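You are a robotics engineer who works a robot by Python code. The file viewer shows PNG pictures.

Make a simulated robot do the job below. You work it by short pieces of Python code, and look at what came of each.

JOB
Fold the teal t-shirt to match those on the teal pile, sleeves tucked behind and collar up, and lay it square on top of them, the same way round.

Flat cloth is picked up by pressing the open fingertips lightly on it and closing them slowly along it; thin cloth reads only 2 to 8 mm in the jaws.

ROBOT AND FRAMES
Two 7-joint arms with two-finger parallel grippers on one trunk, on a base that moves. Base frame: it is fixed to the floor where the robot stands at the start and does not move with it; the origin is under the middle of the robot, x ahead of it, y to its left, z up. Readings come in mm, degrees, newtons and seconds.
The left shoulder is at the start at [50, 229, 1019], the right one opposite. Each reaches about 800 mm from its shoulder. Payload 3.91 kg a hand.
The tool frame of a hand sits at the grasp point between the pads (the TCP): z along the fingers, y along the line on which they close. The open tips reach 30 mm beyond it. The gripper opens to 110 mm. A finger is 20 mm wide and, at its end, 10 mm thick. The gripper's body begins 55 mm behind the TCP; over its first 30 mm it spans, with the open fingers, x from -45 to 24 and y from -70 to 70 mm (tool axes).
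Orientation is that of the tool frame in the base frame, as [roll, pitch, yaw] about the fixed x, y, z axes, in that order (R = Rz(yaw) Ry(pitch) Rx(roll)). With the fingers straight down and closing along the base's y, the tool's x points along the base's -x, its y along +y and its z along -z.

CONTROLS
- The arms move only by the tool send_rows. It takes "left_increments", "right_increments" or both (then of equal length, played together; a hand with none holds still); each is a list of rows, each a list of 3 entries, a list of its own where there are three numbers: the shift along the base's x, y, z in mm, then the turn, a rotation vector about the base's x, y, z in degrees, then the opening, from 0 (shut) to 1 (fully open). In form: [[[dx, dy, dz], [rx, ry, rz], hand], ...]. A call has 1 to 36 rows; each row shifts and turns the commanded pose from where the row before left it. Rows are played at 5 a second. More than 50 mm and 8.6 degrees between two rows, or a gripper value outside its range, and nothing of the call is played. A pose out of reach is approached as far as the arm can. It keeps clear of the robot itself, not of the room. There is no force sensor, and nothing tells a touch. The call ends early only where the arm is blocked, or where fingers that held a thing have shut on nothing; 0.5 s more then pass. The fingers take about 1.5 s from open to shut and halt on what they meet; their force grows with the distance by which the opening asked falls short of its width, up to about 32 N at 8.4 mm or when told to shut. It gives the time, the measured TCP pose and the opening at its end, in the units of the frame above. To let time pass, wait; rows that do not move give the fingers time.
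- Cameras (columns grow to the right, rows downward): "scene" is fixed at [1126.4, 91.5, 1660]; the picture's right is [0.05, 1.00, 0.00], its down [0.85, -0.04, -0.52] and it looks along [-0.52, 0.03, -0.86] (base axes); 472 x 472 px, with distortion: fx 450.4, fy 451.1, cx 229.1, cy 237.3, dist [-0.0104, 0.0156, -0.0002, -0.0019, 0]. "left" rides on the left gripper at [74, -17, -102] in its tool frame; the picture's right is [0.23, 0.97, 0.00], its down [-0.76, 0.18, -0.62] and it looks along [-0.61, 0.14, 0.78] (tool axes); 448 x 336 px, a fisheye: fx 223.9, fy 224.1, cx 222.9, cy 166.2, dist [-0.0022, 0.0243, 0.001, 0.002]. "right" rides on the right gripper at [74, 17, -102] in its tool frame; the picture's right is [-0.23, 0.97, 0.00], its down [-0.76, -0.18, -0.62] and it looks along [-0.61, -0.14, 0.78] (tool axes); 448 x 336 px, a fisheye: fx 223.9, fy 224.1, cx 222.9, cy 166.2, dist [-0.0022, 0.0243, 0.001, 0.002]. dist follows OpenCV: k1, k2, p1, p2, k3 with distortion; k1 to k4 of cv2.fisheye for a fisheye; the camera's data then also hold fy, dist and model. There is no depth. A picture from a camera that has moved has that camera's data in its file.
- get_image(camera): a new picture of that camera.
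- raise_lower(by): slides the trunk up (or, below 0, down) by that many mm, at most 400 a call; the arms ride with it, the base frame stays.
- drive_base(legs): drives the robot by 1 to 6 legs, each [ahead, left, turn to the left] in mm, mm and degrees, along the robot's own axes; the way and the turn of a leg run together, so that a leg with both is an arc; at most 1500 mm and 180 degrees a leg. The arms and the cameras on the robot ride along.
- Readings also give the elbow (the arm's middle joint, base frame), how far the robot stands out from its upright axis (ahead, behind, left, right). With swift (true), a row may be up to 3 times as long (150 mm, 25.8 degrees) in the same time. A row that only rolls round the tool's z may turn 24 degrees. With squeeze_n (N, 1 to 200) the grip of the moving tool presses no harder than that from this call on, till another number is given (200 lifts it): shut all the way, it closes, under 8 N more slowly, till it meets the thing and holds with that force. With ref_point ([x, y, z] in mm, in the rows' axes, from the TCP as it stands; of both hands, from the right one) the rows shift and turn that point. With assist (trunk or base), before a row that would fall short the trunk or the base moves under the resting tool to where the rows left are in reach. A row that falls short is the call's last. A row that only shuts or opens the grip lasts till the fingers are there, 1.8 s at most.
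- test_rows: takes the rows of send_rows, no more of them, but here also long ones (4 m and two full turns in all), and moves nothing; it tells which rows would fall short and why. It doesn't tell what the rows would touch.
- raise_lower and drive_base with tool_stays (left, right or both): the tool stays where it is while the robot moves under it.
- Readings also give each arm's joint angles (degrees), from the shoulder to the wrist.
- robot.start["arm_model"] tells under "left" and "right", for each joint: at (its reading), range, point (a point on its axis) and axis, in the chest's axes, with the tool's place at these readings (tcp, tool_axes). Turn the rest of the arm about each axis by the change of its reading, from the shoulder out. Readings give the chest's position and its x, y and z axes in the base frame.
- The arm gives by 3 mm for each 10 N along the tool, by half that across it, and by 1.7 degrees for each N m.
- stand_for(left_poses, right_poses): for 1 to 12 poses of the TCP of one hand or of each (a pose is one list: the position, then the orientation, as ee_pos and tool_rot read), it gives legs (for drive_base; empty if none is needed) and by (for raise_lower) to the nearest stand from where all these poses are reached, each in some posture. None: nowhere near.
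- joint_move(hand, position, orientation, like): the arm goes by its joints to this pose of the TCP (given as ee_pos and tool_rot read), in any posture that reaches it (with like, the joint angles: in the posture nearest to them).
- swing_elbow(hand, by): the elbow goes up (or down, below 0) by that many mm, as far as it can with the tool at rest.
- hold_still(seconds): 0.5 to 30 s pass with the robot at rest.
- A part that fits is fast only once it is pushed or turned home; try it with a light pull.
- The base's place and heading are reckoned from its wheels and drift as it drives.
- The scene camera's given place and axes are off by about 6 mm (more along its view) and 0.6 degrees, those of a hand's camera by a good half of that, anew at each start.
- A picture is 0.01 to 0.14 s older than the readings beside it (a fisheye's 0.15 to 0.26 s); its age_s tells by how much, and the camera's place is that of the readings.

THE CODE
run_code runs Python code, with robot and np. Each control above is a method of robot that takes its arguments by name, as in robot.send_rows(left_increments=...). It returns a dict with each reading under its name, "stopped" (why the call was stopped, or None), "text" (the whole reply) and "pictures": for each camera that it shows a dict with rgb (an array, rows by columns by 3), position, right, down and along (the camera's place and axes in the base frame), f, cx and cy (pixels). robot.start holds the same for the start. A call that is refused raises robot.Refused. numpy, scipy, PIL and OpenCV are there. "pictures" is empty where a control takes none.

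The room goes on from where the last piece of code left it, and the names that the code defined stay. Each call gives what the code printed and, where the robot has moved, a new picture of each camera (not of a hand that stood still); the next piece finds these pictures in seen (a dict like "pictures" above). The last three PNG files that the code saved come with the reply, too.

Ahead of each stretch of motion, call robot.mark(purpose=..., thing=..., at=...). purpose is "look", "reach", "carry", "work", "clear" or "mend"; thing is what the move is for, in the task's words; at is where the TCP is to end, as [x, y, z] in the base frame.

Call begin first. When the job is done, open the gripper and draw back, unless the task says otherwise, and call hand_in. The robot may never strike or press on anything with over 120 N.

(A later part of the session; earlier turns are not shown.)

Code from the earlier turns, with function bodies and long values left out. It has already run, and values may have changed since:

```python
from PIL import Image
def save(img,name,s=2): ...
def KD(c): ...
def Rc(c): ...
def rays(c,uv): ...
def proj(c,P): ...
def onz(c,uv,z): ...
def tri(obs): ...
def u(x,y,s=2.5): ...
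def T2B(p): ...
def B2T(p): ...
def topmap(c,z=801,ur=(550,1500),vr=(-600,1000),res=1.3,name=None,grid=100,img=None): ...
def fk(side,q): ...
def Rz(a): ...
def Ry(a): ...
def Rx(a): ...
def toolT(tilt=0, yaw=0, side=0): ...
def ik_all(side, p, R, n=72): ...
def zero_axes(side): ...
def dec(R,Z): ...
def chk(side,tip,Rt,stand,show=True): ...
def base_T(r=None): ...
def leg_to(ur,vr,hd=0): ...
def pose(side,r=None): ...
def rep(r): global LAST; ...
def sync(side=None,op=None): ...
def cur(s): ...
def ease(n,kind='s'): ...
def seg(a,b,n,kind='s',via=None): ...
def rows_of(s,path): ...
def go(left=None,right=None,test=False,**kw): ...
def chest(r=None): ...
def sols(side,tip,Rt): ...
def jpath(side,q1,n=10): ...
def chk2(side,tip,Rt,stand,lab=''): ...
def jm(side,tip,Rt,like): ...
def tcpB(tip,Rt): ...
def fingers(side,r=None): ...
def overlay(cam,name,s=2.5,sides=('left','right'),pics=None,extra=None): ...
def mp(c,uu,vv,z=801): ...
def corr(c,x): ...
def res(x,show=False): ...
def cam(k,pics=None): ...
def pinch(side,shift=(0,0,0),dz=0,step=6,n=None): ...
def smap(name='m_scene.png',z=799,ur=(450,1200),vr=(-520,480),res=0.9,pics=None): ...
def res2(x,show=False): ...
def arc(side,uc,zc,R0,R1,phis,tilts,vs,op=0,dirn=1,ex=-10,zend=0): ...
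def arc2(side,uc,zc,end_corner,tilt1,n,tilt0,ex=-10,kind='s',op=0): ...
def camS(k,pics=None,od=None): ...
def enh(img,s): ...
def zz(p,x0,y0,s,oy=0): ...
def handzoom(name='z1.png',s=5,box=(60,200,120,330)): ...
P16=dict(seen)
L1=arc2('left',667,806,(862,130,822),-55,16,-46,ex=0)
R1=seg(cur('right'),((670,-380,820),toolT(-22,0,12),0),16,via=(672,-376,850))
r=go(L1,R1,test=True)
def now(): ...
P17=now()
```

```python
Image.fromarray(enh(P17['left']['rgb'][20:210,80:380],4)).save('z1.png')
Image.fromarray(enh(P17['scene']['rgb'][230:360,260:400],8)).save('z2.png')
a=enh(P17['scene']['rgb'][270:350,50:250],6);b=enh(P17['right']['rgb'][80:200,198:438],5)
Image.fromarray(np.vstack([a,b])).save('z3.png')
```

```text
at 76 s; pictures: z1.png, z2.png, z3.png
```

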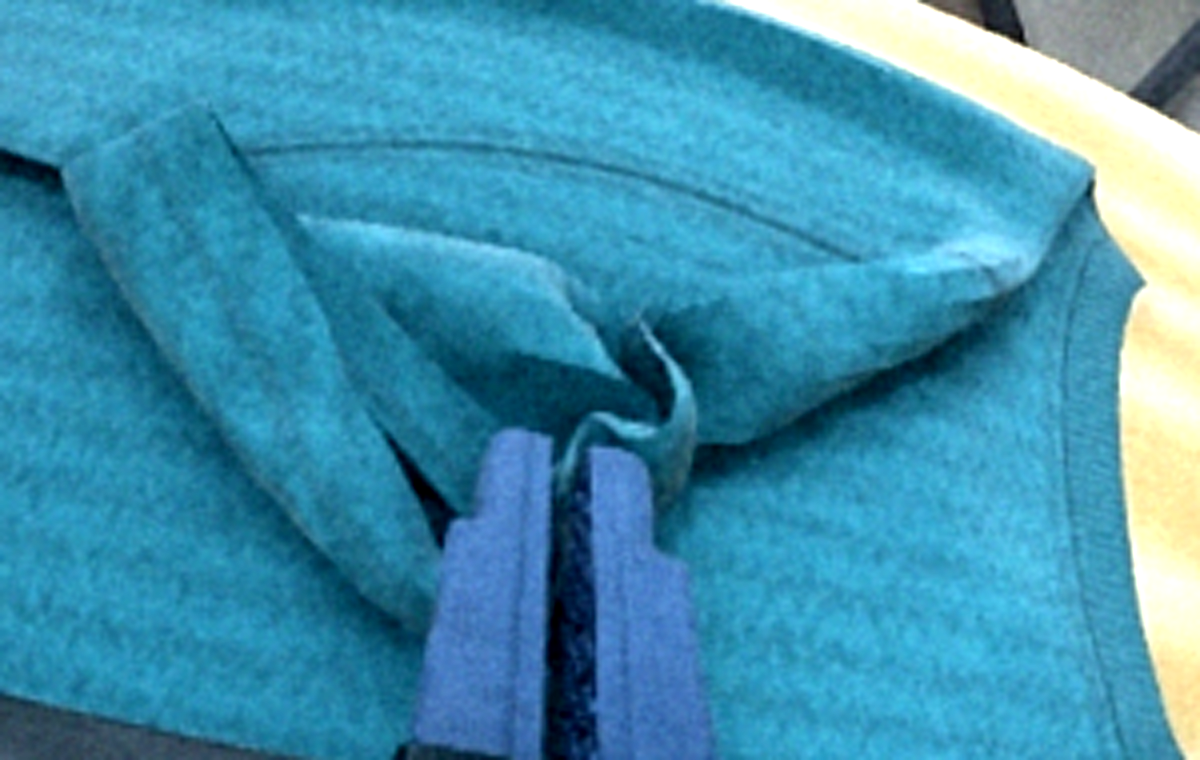

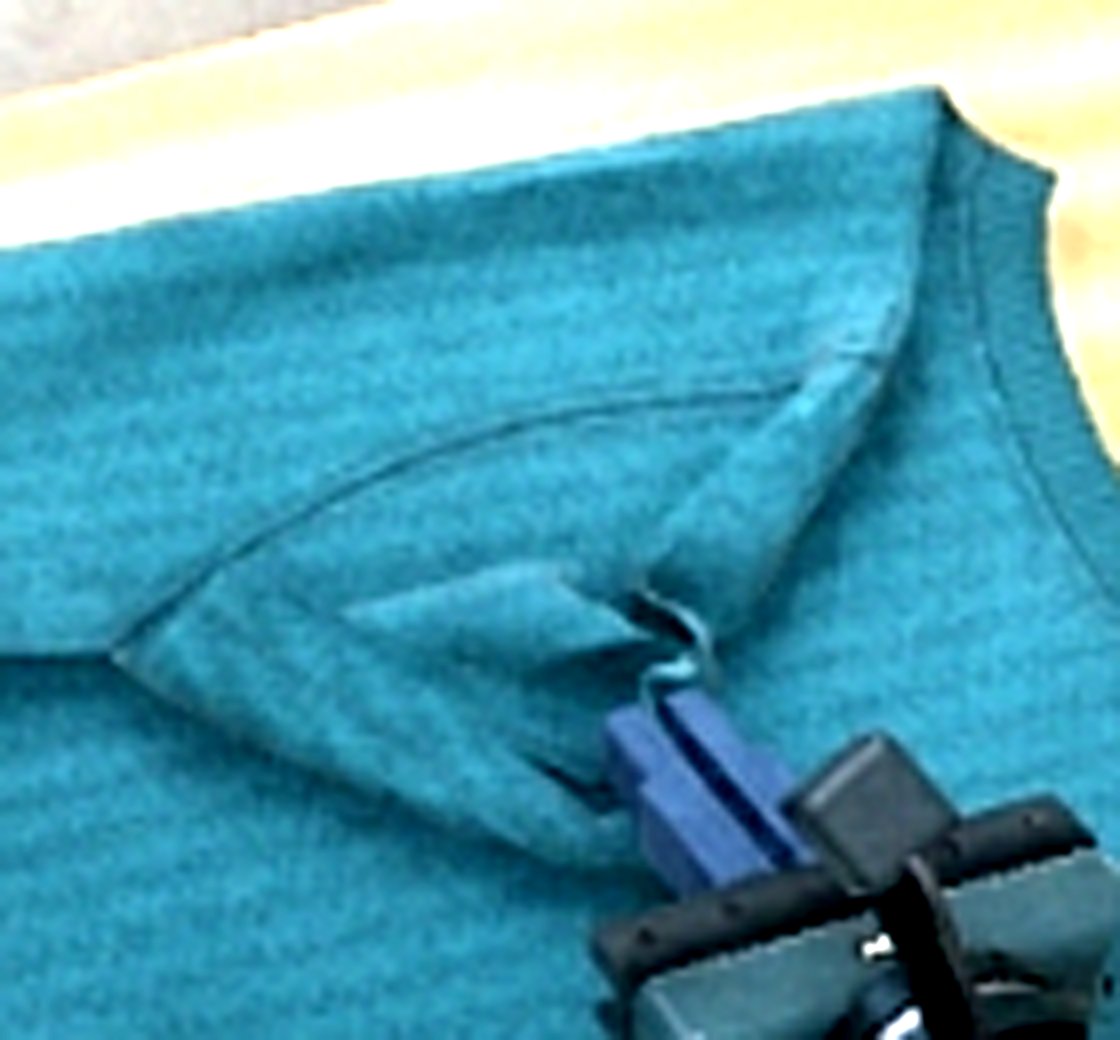

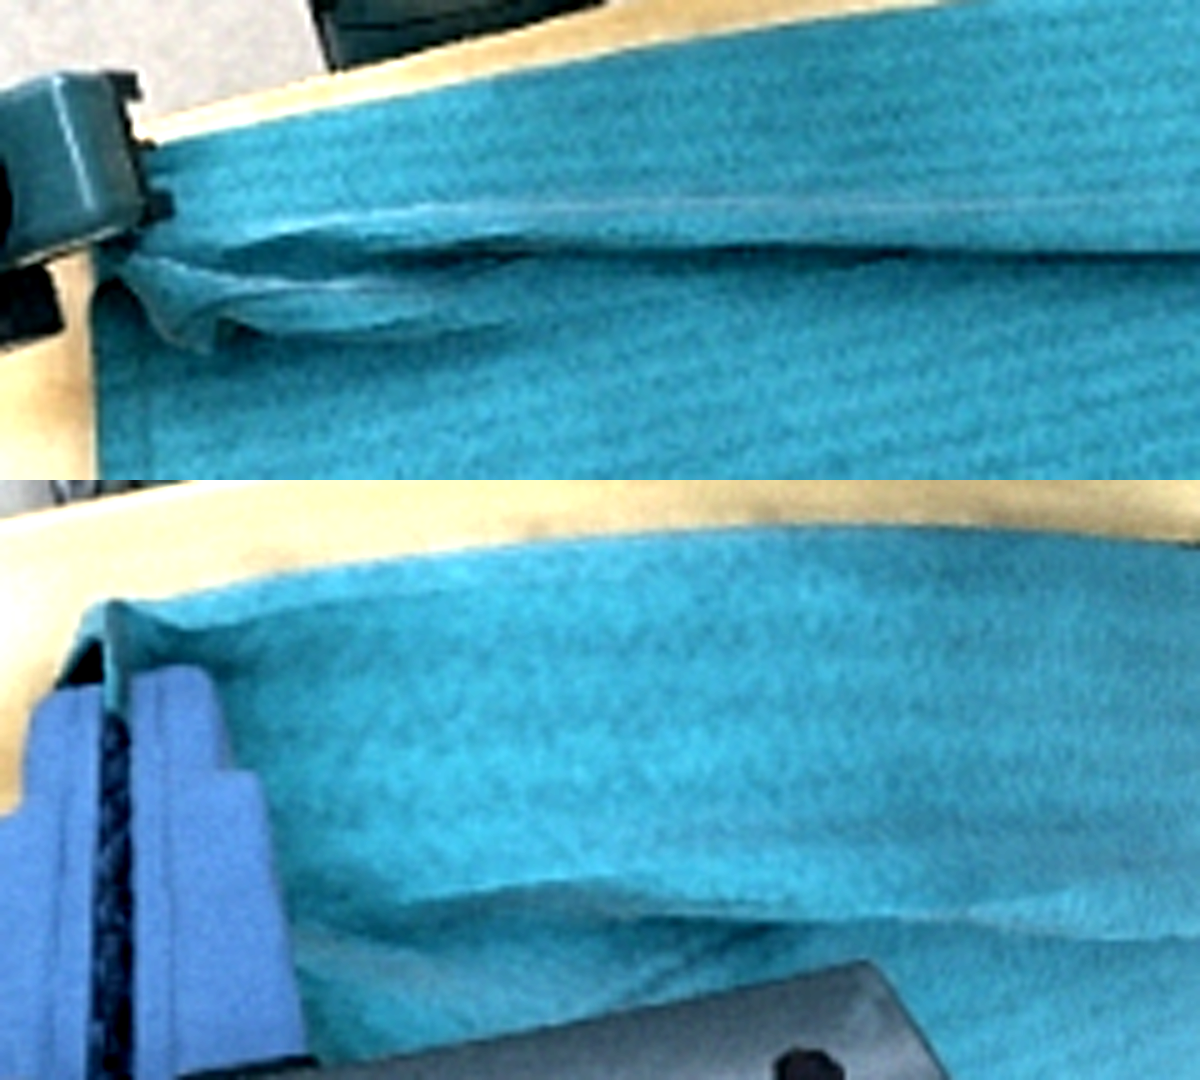

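```python
t_,Rr,_=cur('right')
R1=[(t_,Rr,16),(t_+[0,0,3],Rr,26)]+seg((t_+[0,0,3],Rr,26),((735,-362,852),toolT(-18),26),6,via=(690,-376,858))
r=go(None,R1);P18=now()
Image.fromarray(enh(P18['right']['rgb'][30:200,140:380],5)).save('z1.png')
Image.fromarray(enh(P18['scene']['rgb'][270:350,50:200],8)).save('z2.png')
Image.fromarray(topmap(cam('right',P18),z=810,ur=(620,800),vr=(-440,-200),res=0.22,grid=20)).save('z3.png')
```

```text
right rows 8 max step 15.9 mm 2.6 deg
t 78.6 stopped None base [ 517.8 -140.5    0.2] chest [ 520.1 -139.9 1218.9] out [580.0, 300.0, 450.0, 550.0]
  left tipT [862.1 130.  821.5] zT [-0.82, 0.0, -0.58] open 4.8 q [67.0, 34.0, -104.0, 61.0, 111.0, -106.0, 27.0] elbT [ 816.  244. 1110.]
  right tipT [ 734.7 -361.   851.3] zT [-0.31, 0.0, -0.95] open 26.4 q [81.0, 60.0, -119.0, 133.0, -101.0, 72.0, -107.0] elbT [ 737. -628. 1184.]
  err right [-0.3  0.9 -0.7] 0.3 deg
at 79 s; pictures: scene, right, z1.png, z2.png, z3.png
```

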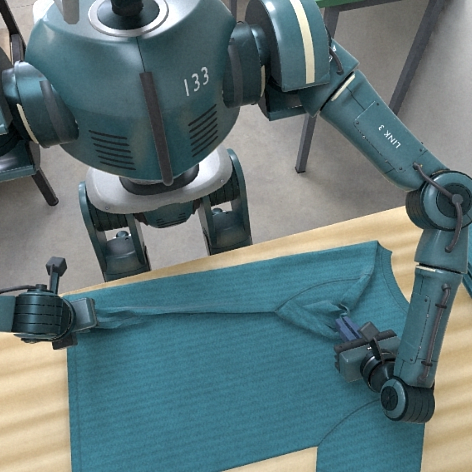

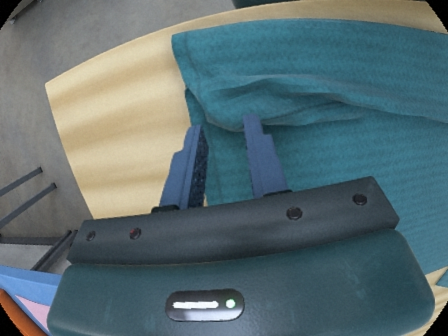

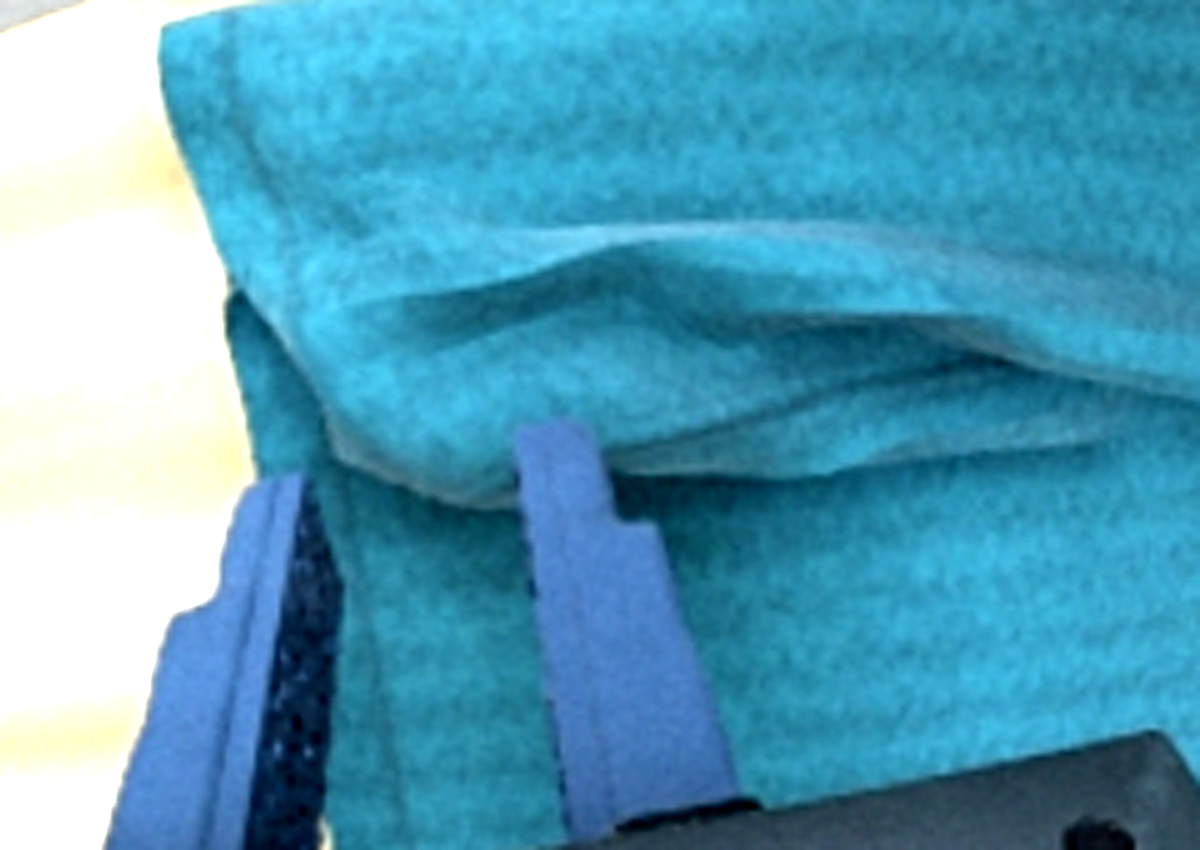

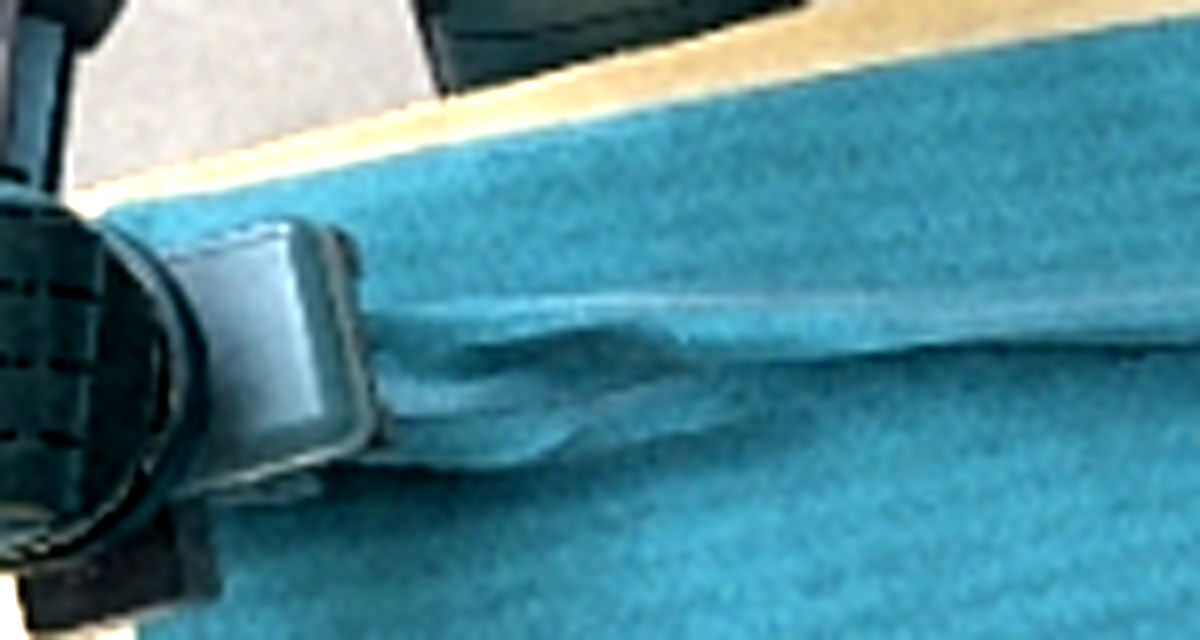

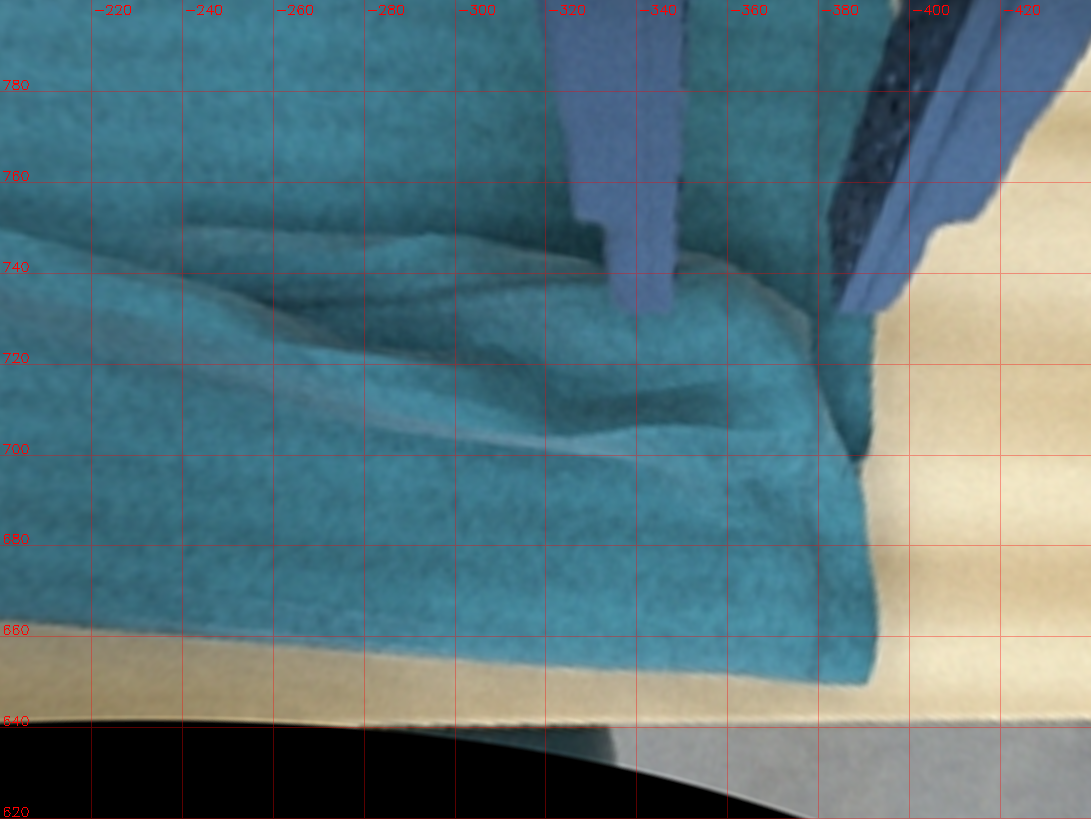

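```python
L1=seg(cur('left'),((660,132,980),toolT(-47),0),13,via=(810,131,965))
L1+=seg(L1[-1],((812,130,824),toolT(-62),0),13,via=(785,131,965))
for p in L1[::3]: print(p[0],np.hypot(p[0][0]-667,p[0][2]-806).round())
r=go(L1,None,test=True)
if 'short' not in r['text']:
    go(L1,None)
P19=now()
smap(z=804,ur=(600,1150),vr=(-480,400),res=0.75,pics=P19);
```

```text
[857.  130.1 834.8] 192.0
[828.1 130.5 888.1] 181.0
[775.3 131.1 940.5] 173.0
[710.4 131.6 970.6] 170.0
[660. 132. 980.] 174.0
[701.5 131.6 970.6] 168.0
[752.8 131.1 940.9] 160.0
[791.1 130.5 889.2] 149.0
[809.3 130.1 836.6] 146.0
left rows 26 max step 25.7 mm 1.5 deg
every row is in reach
left rows 26 max step 25.7 mm 1.5 deg
t 84.3 stopped None base [ 517.8 -140.5    0.2] chest [ 520.2 -139.9 1219.3] out [540.0, 300.0, 470.0, 550.0]
  left tipT [812.6 130.5 823.9] zT [-0.88, -0.0, -0.47] open 4.8 q [65.0, 37.0, -107.0, 68.0, 115.0, -107.0, 31.0] elbT [ 803.  260. 1106.]
  right tipT [ 734.6 -361.4  851.6] zT [-0.31, -0.0, -0.95] open 26.4 q [81.0, 60.0, -119.0, 133.0, -101.0, 72.0, -106.0] elbT [ 739. -627. 1184.]
  err left [ 0.6  0.5 -0.2] 0.1 deg
at 84 s; pictures: scene, left, m_scene.png
```

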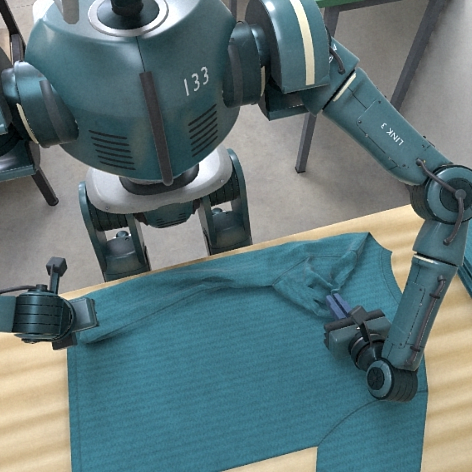

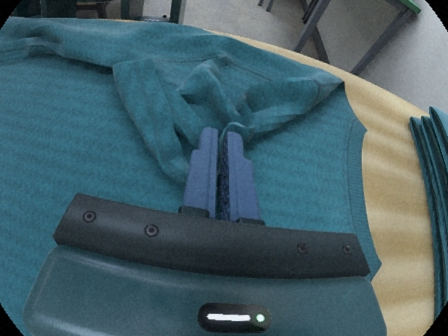

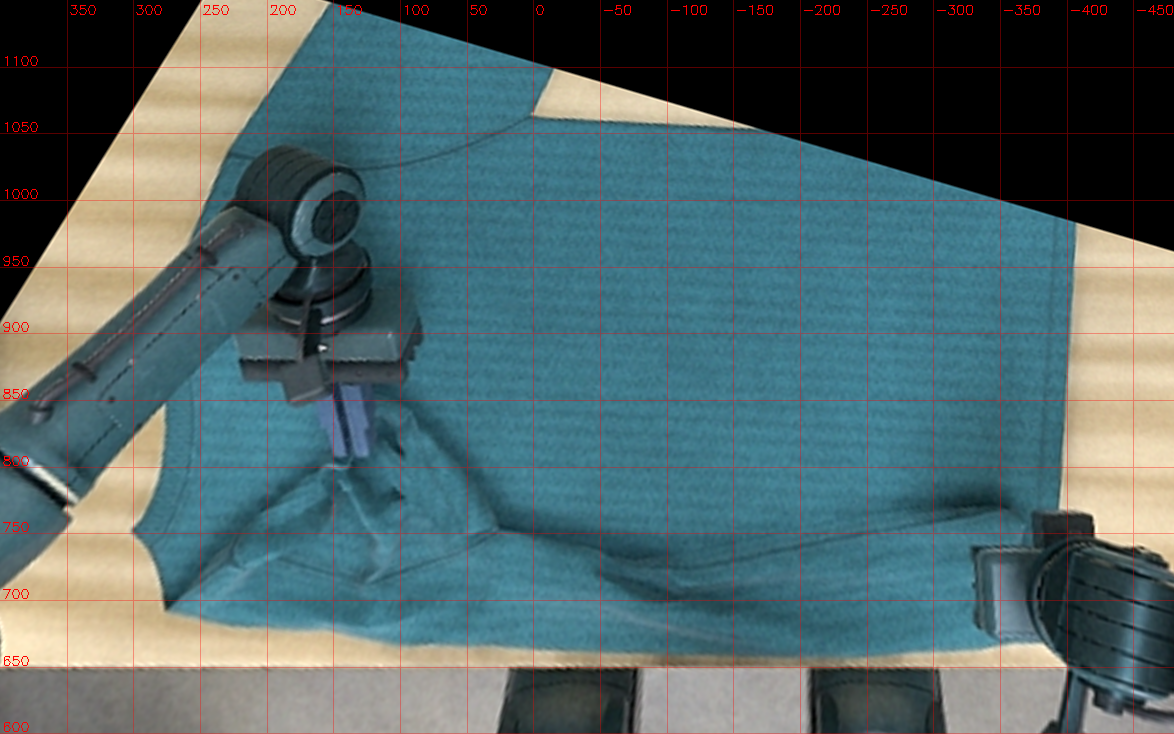

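```python
L1=seg(cur('left'),((829,147,822),toolT(-62),0),5,via=(820,139,832))
go(L1,None)
P20=now()
smap(z=804,ur=(600,950),vr=(-480,400),res=0.75,pics=P20);
Image.fromarray(enh(P20['left']['rgb'][0:210,0:400],3)).save('z1.png')
Image.fromarray(enh(P20['right']['rgb'][0:190,140:448],4)).save('z2.png')
```

```text
left rows 5 max step 6.1 mm 0.0 deg
t 85.5 stopped None base [ 517.8 -140.5    0.2] chest [ 520.2 -139.9 1219.2] out [560.0, 300.0, 460.0, 550.0]
  left tipT [828.9 147.3 821.9] zT [-0.88, -0.0, -0.47] open 4.8 q [66.0, 36.0, -107.0, 62.0, 114.0, -109.0, 26.0] elbT [ 807.  254. 1105.]
  right tipT [ 734.8 -361.4  851.6] zT [-0.31, -0.0, -0.95] open 26.4 q [81.0, 60.0, -119.0, 133.0, -101.0, 72.0, -106.0] elbT [ 739. -627. 1184.]
  err left [-0.1  0.3 -0.2] 0.1 deg
at 86 s; pictures: scene, left, m_scene.png, z1.png, z2.png
```

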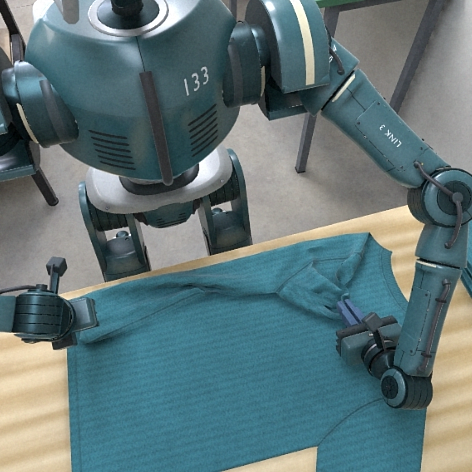

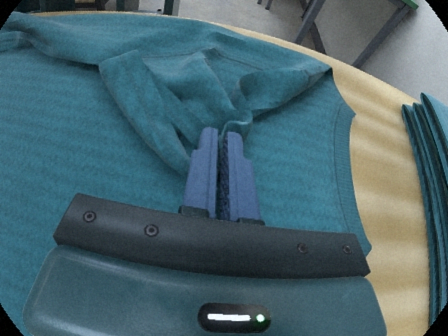

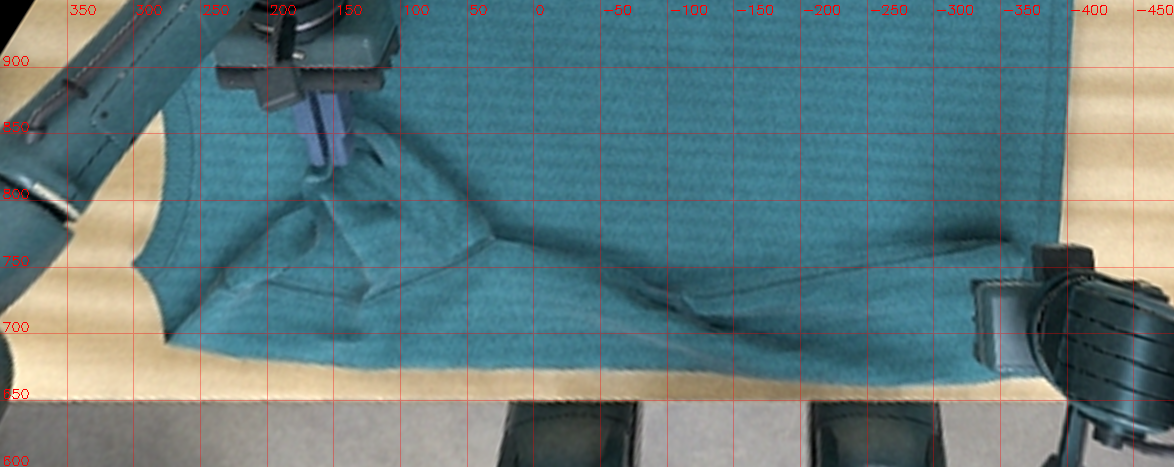

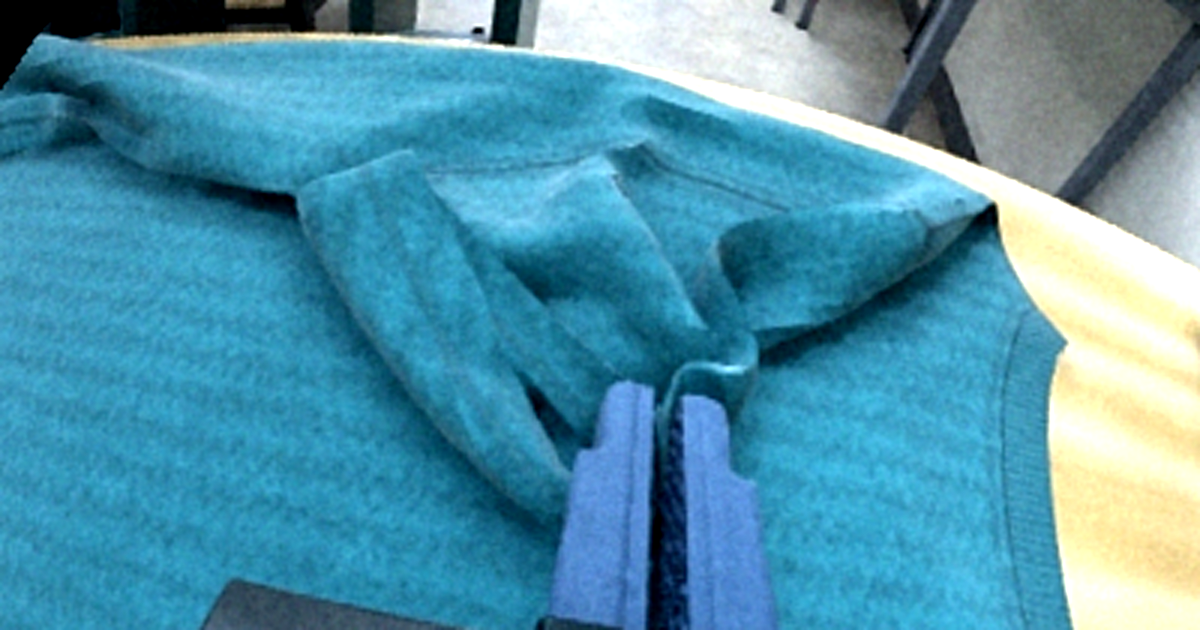

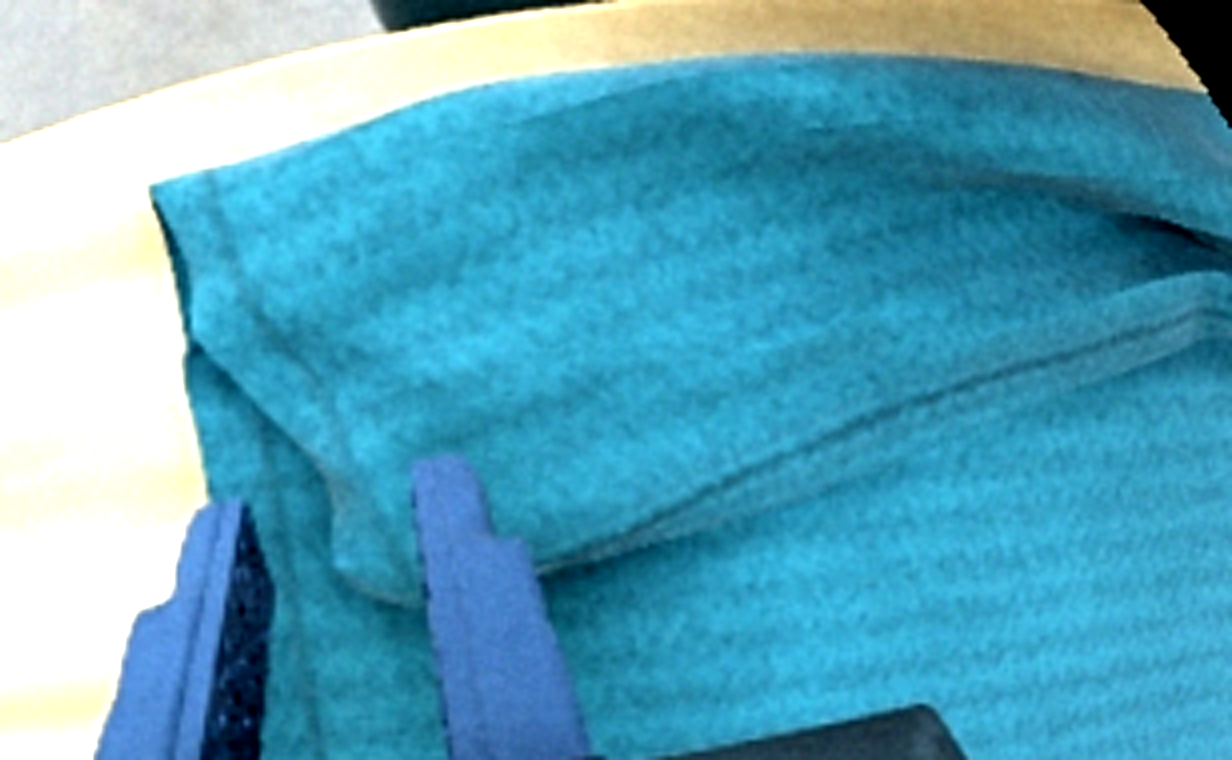

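```python
Image.fromarray(enh(P20['scene']['rgb'][310:365,60:140],12)).save('z1.png')
Image.fromarray(enh(P20['right']['rgb'][80:180,180:300],9)).save('z2.png')
Image.fromarray(topmap(cam('right',P20),z=810,ur=(640,800),vr=(-440,-240),res=0.2,grid=20)).save('z3.png')
```

```text
at 86 s; pictures: z1.png, z2.png, z3.png
```

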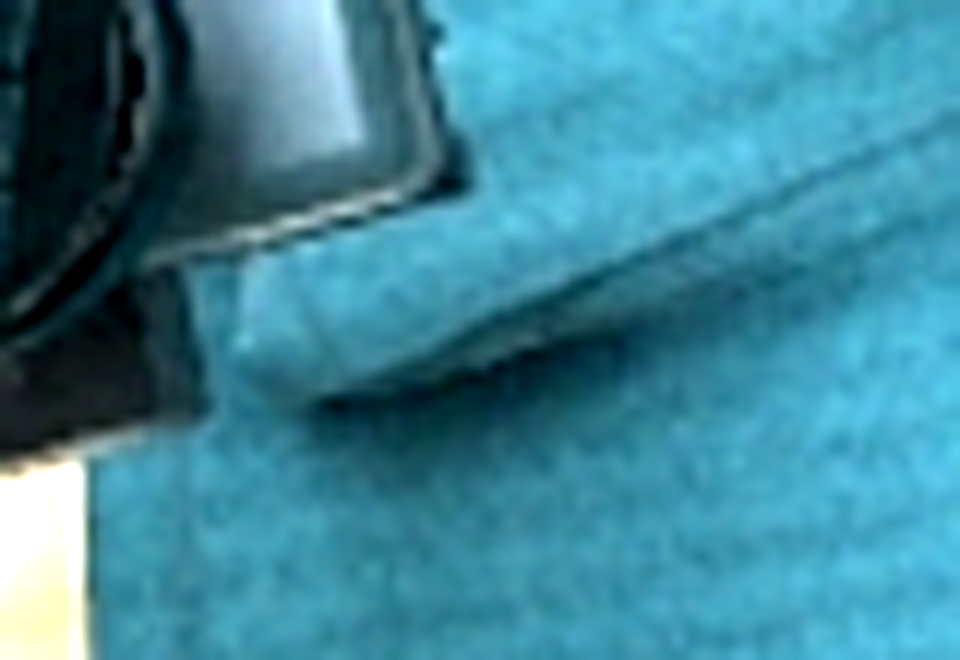

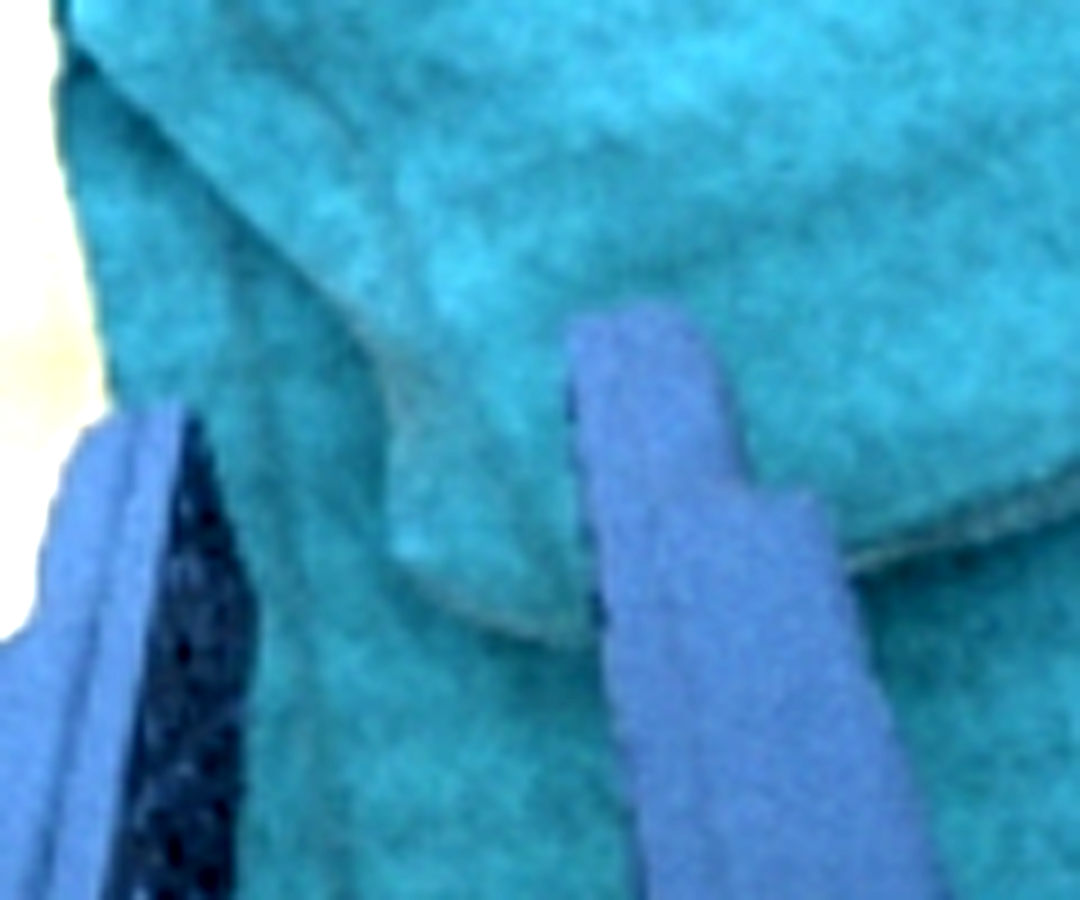

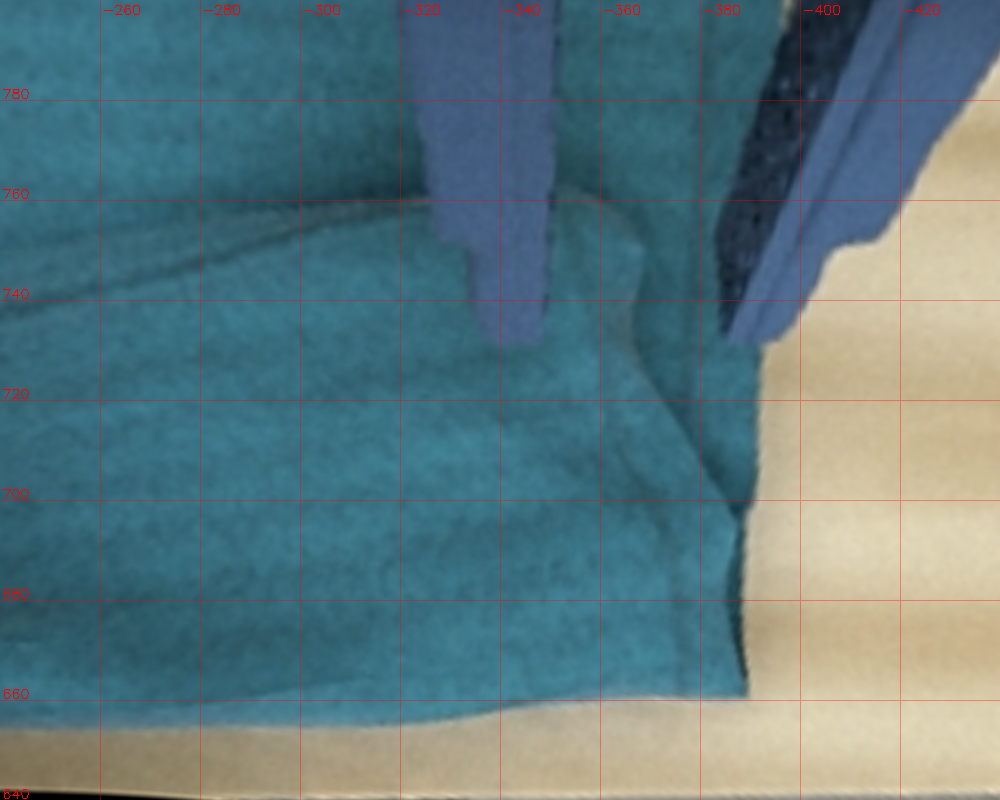

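```python
Rr=toolT(-12);g=np.array((747,-361,807.5))
R1=seg(cur('right'),(g,Rr,28),5)+[(g,Rr,22),(g,Rr,15),(g,Rr,0),(g,Rr,0)]
R1+=seg(R1[-1],((746,-383,814),toolT(-12,0,12),0),5,via=(747,-366,816))
go(None,R1)
P21=now()
smap(z=804,ur=(600,950),vr=(-480,400),res=0.75,pics=P21);
Image.fromarray(enh(P21['right']['rgb'][30:210,140:448],4)).save('z2.png')
```

```text
right rows 14 max step 11.4 mm 3.1 deg
t 90.1 stopped None base [ 517.8 -140.5    0.2] chest [ 520.1 -140.  1219.2] out [560.0, 300.0, 460.0, 580.0]
  left tipT [828.6 147.2 821.9] zT [-0.88, -0.0, -0.47] open 4.8 q [66.0, 36.0, -107.0, 62.0, 114.0, -109.0, 26.0] elbT [ 807.  254. 1105.]
  right tipT [ 745.9 -382.3  814. ] zT [-0.2, 0.2, -0.96] open 2.0 q [76.0, 71.0, -120.0, 129.0, -106.0, 56.0, -123.0] elbT [ 680. -658. 1181.]
  err right [-0.2  0.9  0.1] 0.4 deg
at 90 s; pictures: scene, right, m_scene.png, z2.png
```

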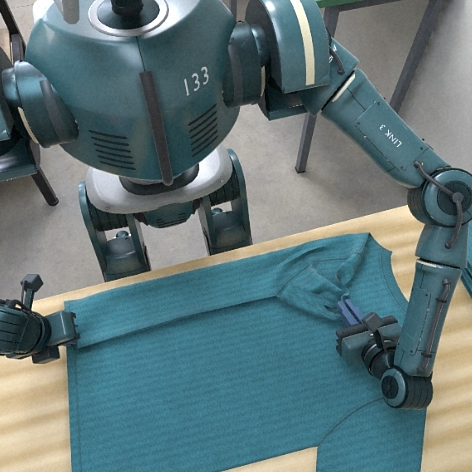

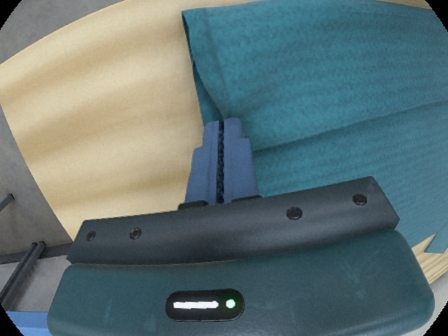

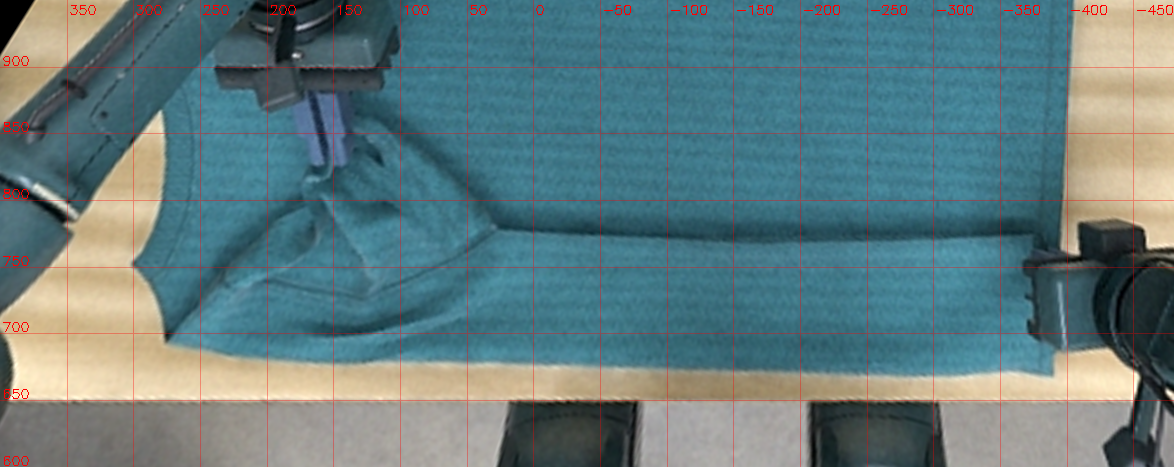

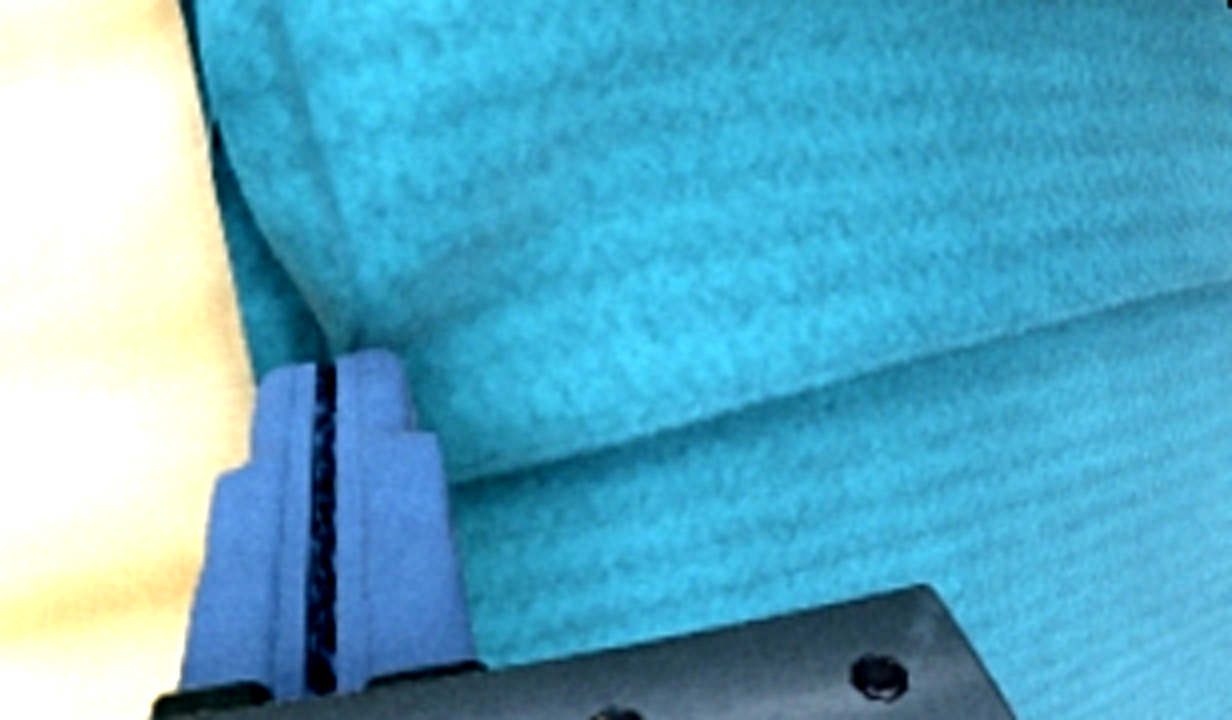

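```python
tl,Rl,_=cur('left');tr_,Rr,_=cur('right')
L1=[(tl,Rl,16),(tl,Rl,30),(tl+[6,0,1],Rl,40)]
R1=[(tr_+[0,-3,0],Rr,14),(tr_+[0,-6,2],Rr,24),(tr_+[0,-8,10],Rr,30)]
HLp=((1166,106,838),toolT(16,4),30);HRp=((1008,-396,838),toolT(0,-93),36)
L1+=seg(L1[-1],HLp,17,via=(990,125,890))
R1+=seg(R1[-1],HRp,17,via=(830,-396,890))
robot.mark(purpose='reach',thing='teal t-shirt (far sleeve and hem corner)',at=tcpB((1166,106,798),HLp[1]))
r=go(L1,R1,test=True)
if 'short' not in r['text']:
    go(L1,R1)
    P22=now()
    smap(z=804,ur=(600,1150),vr=(-480,400),res=0.75,pics=P22);
    Image.fromarray(np.hstack([topmap(cam('left',P22),z=800,ur=(1060,1260),vr=(0,200),res=0.35,grid=20),topmap(cam('right',P22),z=801,ur=(900,1100),vr=(-480,-280),res=0.35,grid=20)])).save('z1.png')
```

```text
left rows 20 max step 22.5 mm 5.9 deg
right rows 20 max step 20.7 mm 7.2 deg
every row is in reach
left rows 20 max step 22.5 mm 5.9 deg
right rows 20 max step 20.7 mm 7.2 deg
t 94.8 stopped None base [ 517.8 -140.5    0.2] chest [ 520.1 -140.  1218.8] out [670.0, 300.0, 420.0, 500.0]
  left tipT [1166.3  105.7  838.1] zT [0.28, 0.02, -0.96] open 30.6 q [78.0, 27.0, -102.0, 54.0, 81.0, -56.0, 37.0] elbT [ 847.  213. 1155.]
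  right tipT [1007.8 -395.3  837.7] zT [0.0, -0.0, -1.0] open 36.3 q [82.0, 45.0, -108.0, 88.0, -95.0, 66.0, -42.0] elbT [ 800. -575. 1181.]
  err left [ 0.2 -0.3  0.1] 0.2 deg
  err right [-0.3  0.7 -0.3] 0.1 deg
at 95 s; pictures: scene, right, left, m_scene.png, z1.png
```

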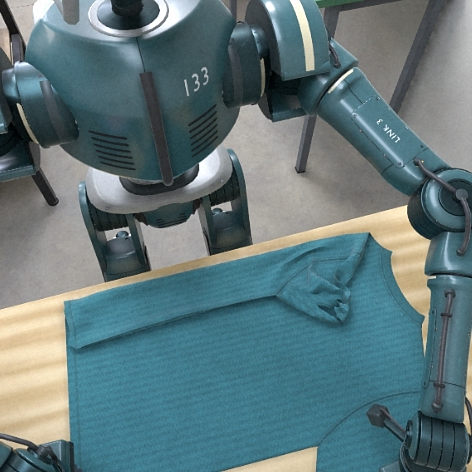

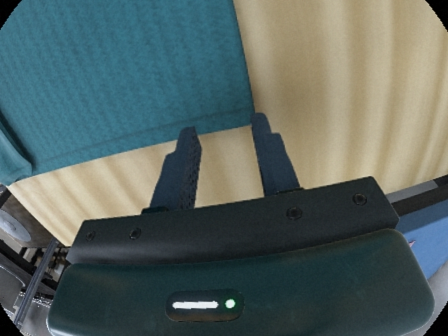

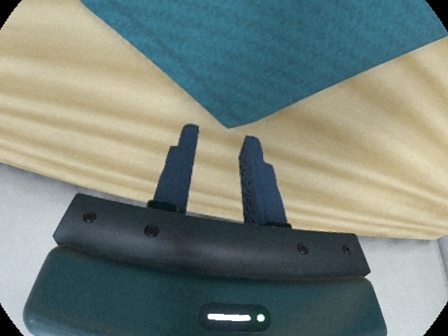

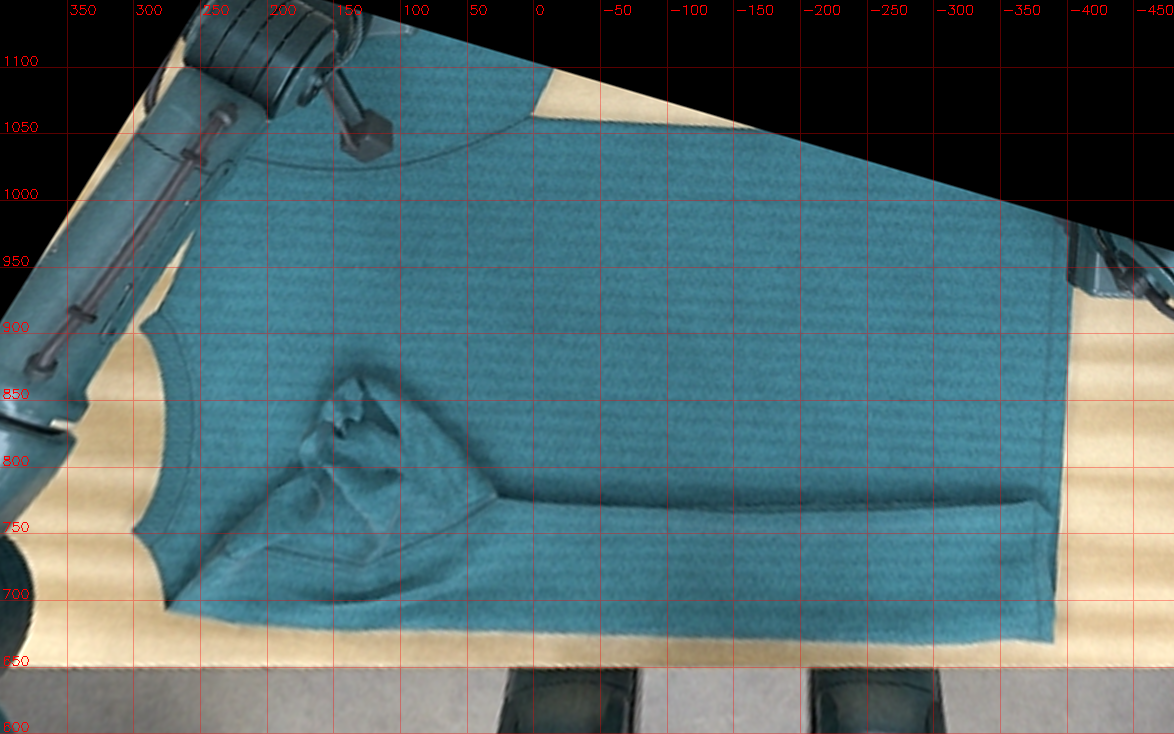

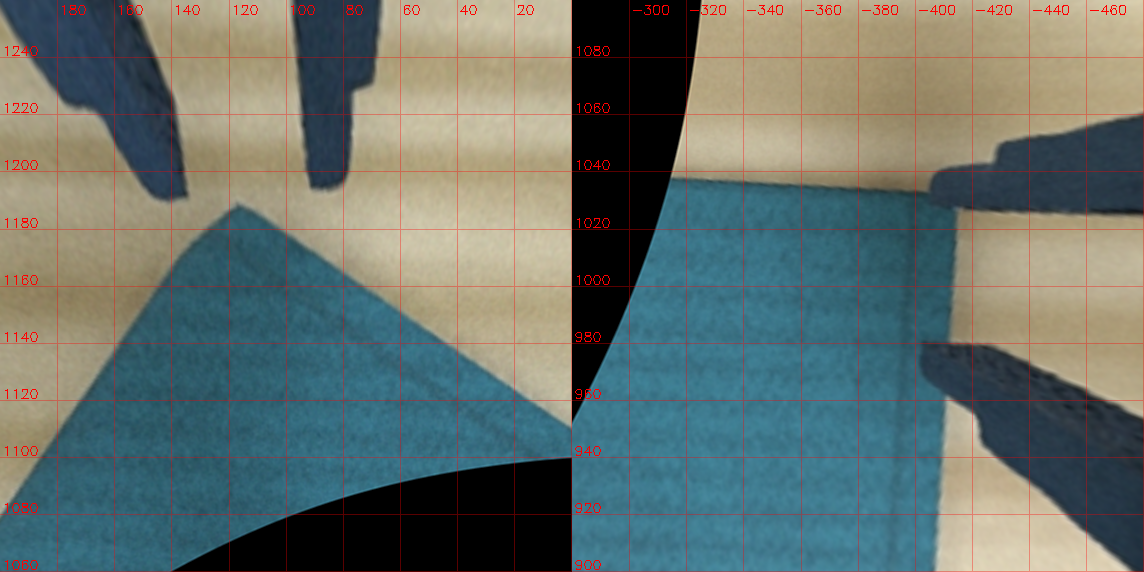

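```python
L1=seg(cur('left'),((1176,113,798),toolT(16,6),30),5,'out')
R1=seg(cur('right'),((1009,-401,797.5),toolT(0,-93),36),5,'out')
r=go(L1,R1);handzoom()
```

```text
left rows 5 max step 12.9 mm 0.6 deg
right rows 5 max step 12.6 mm 0.0 deg
t 96.5 stopped None base [ 517.8 -140.5    0.2] chest [ 519.  -139.9 1219. ] out [680.0, 300.0, 390.0, 500.0]
  left tipT [1176.2  112.7  801.2] zT [0.28, 0.03, -0.96] open 30.8 q [73.0, 22.0, -100.0, 42.0, 83.0, -53.0, 31.0] elbT [ 850.  187. 1128.]
  right tipT [1009.6 -399.6  800.7] zT [0.0, 0.0, -1.0] open 35.4 q [78.0, 43.0, -109.0, 83.0, -96.0, 62.0, -44.0] elbT [ 804. -566. 1162.]
  err left [ 0.1 -0.2  3.2] 0.3 deg
  err right [0.6 1.4 3.2] 0.1 deg
at 97 s; pictures: scene, right, left, z1.png
```

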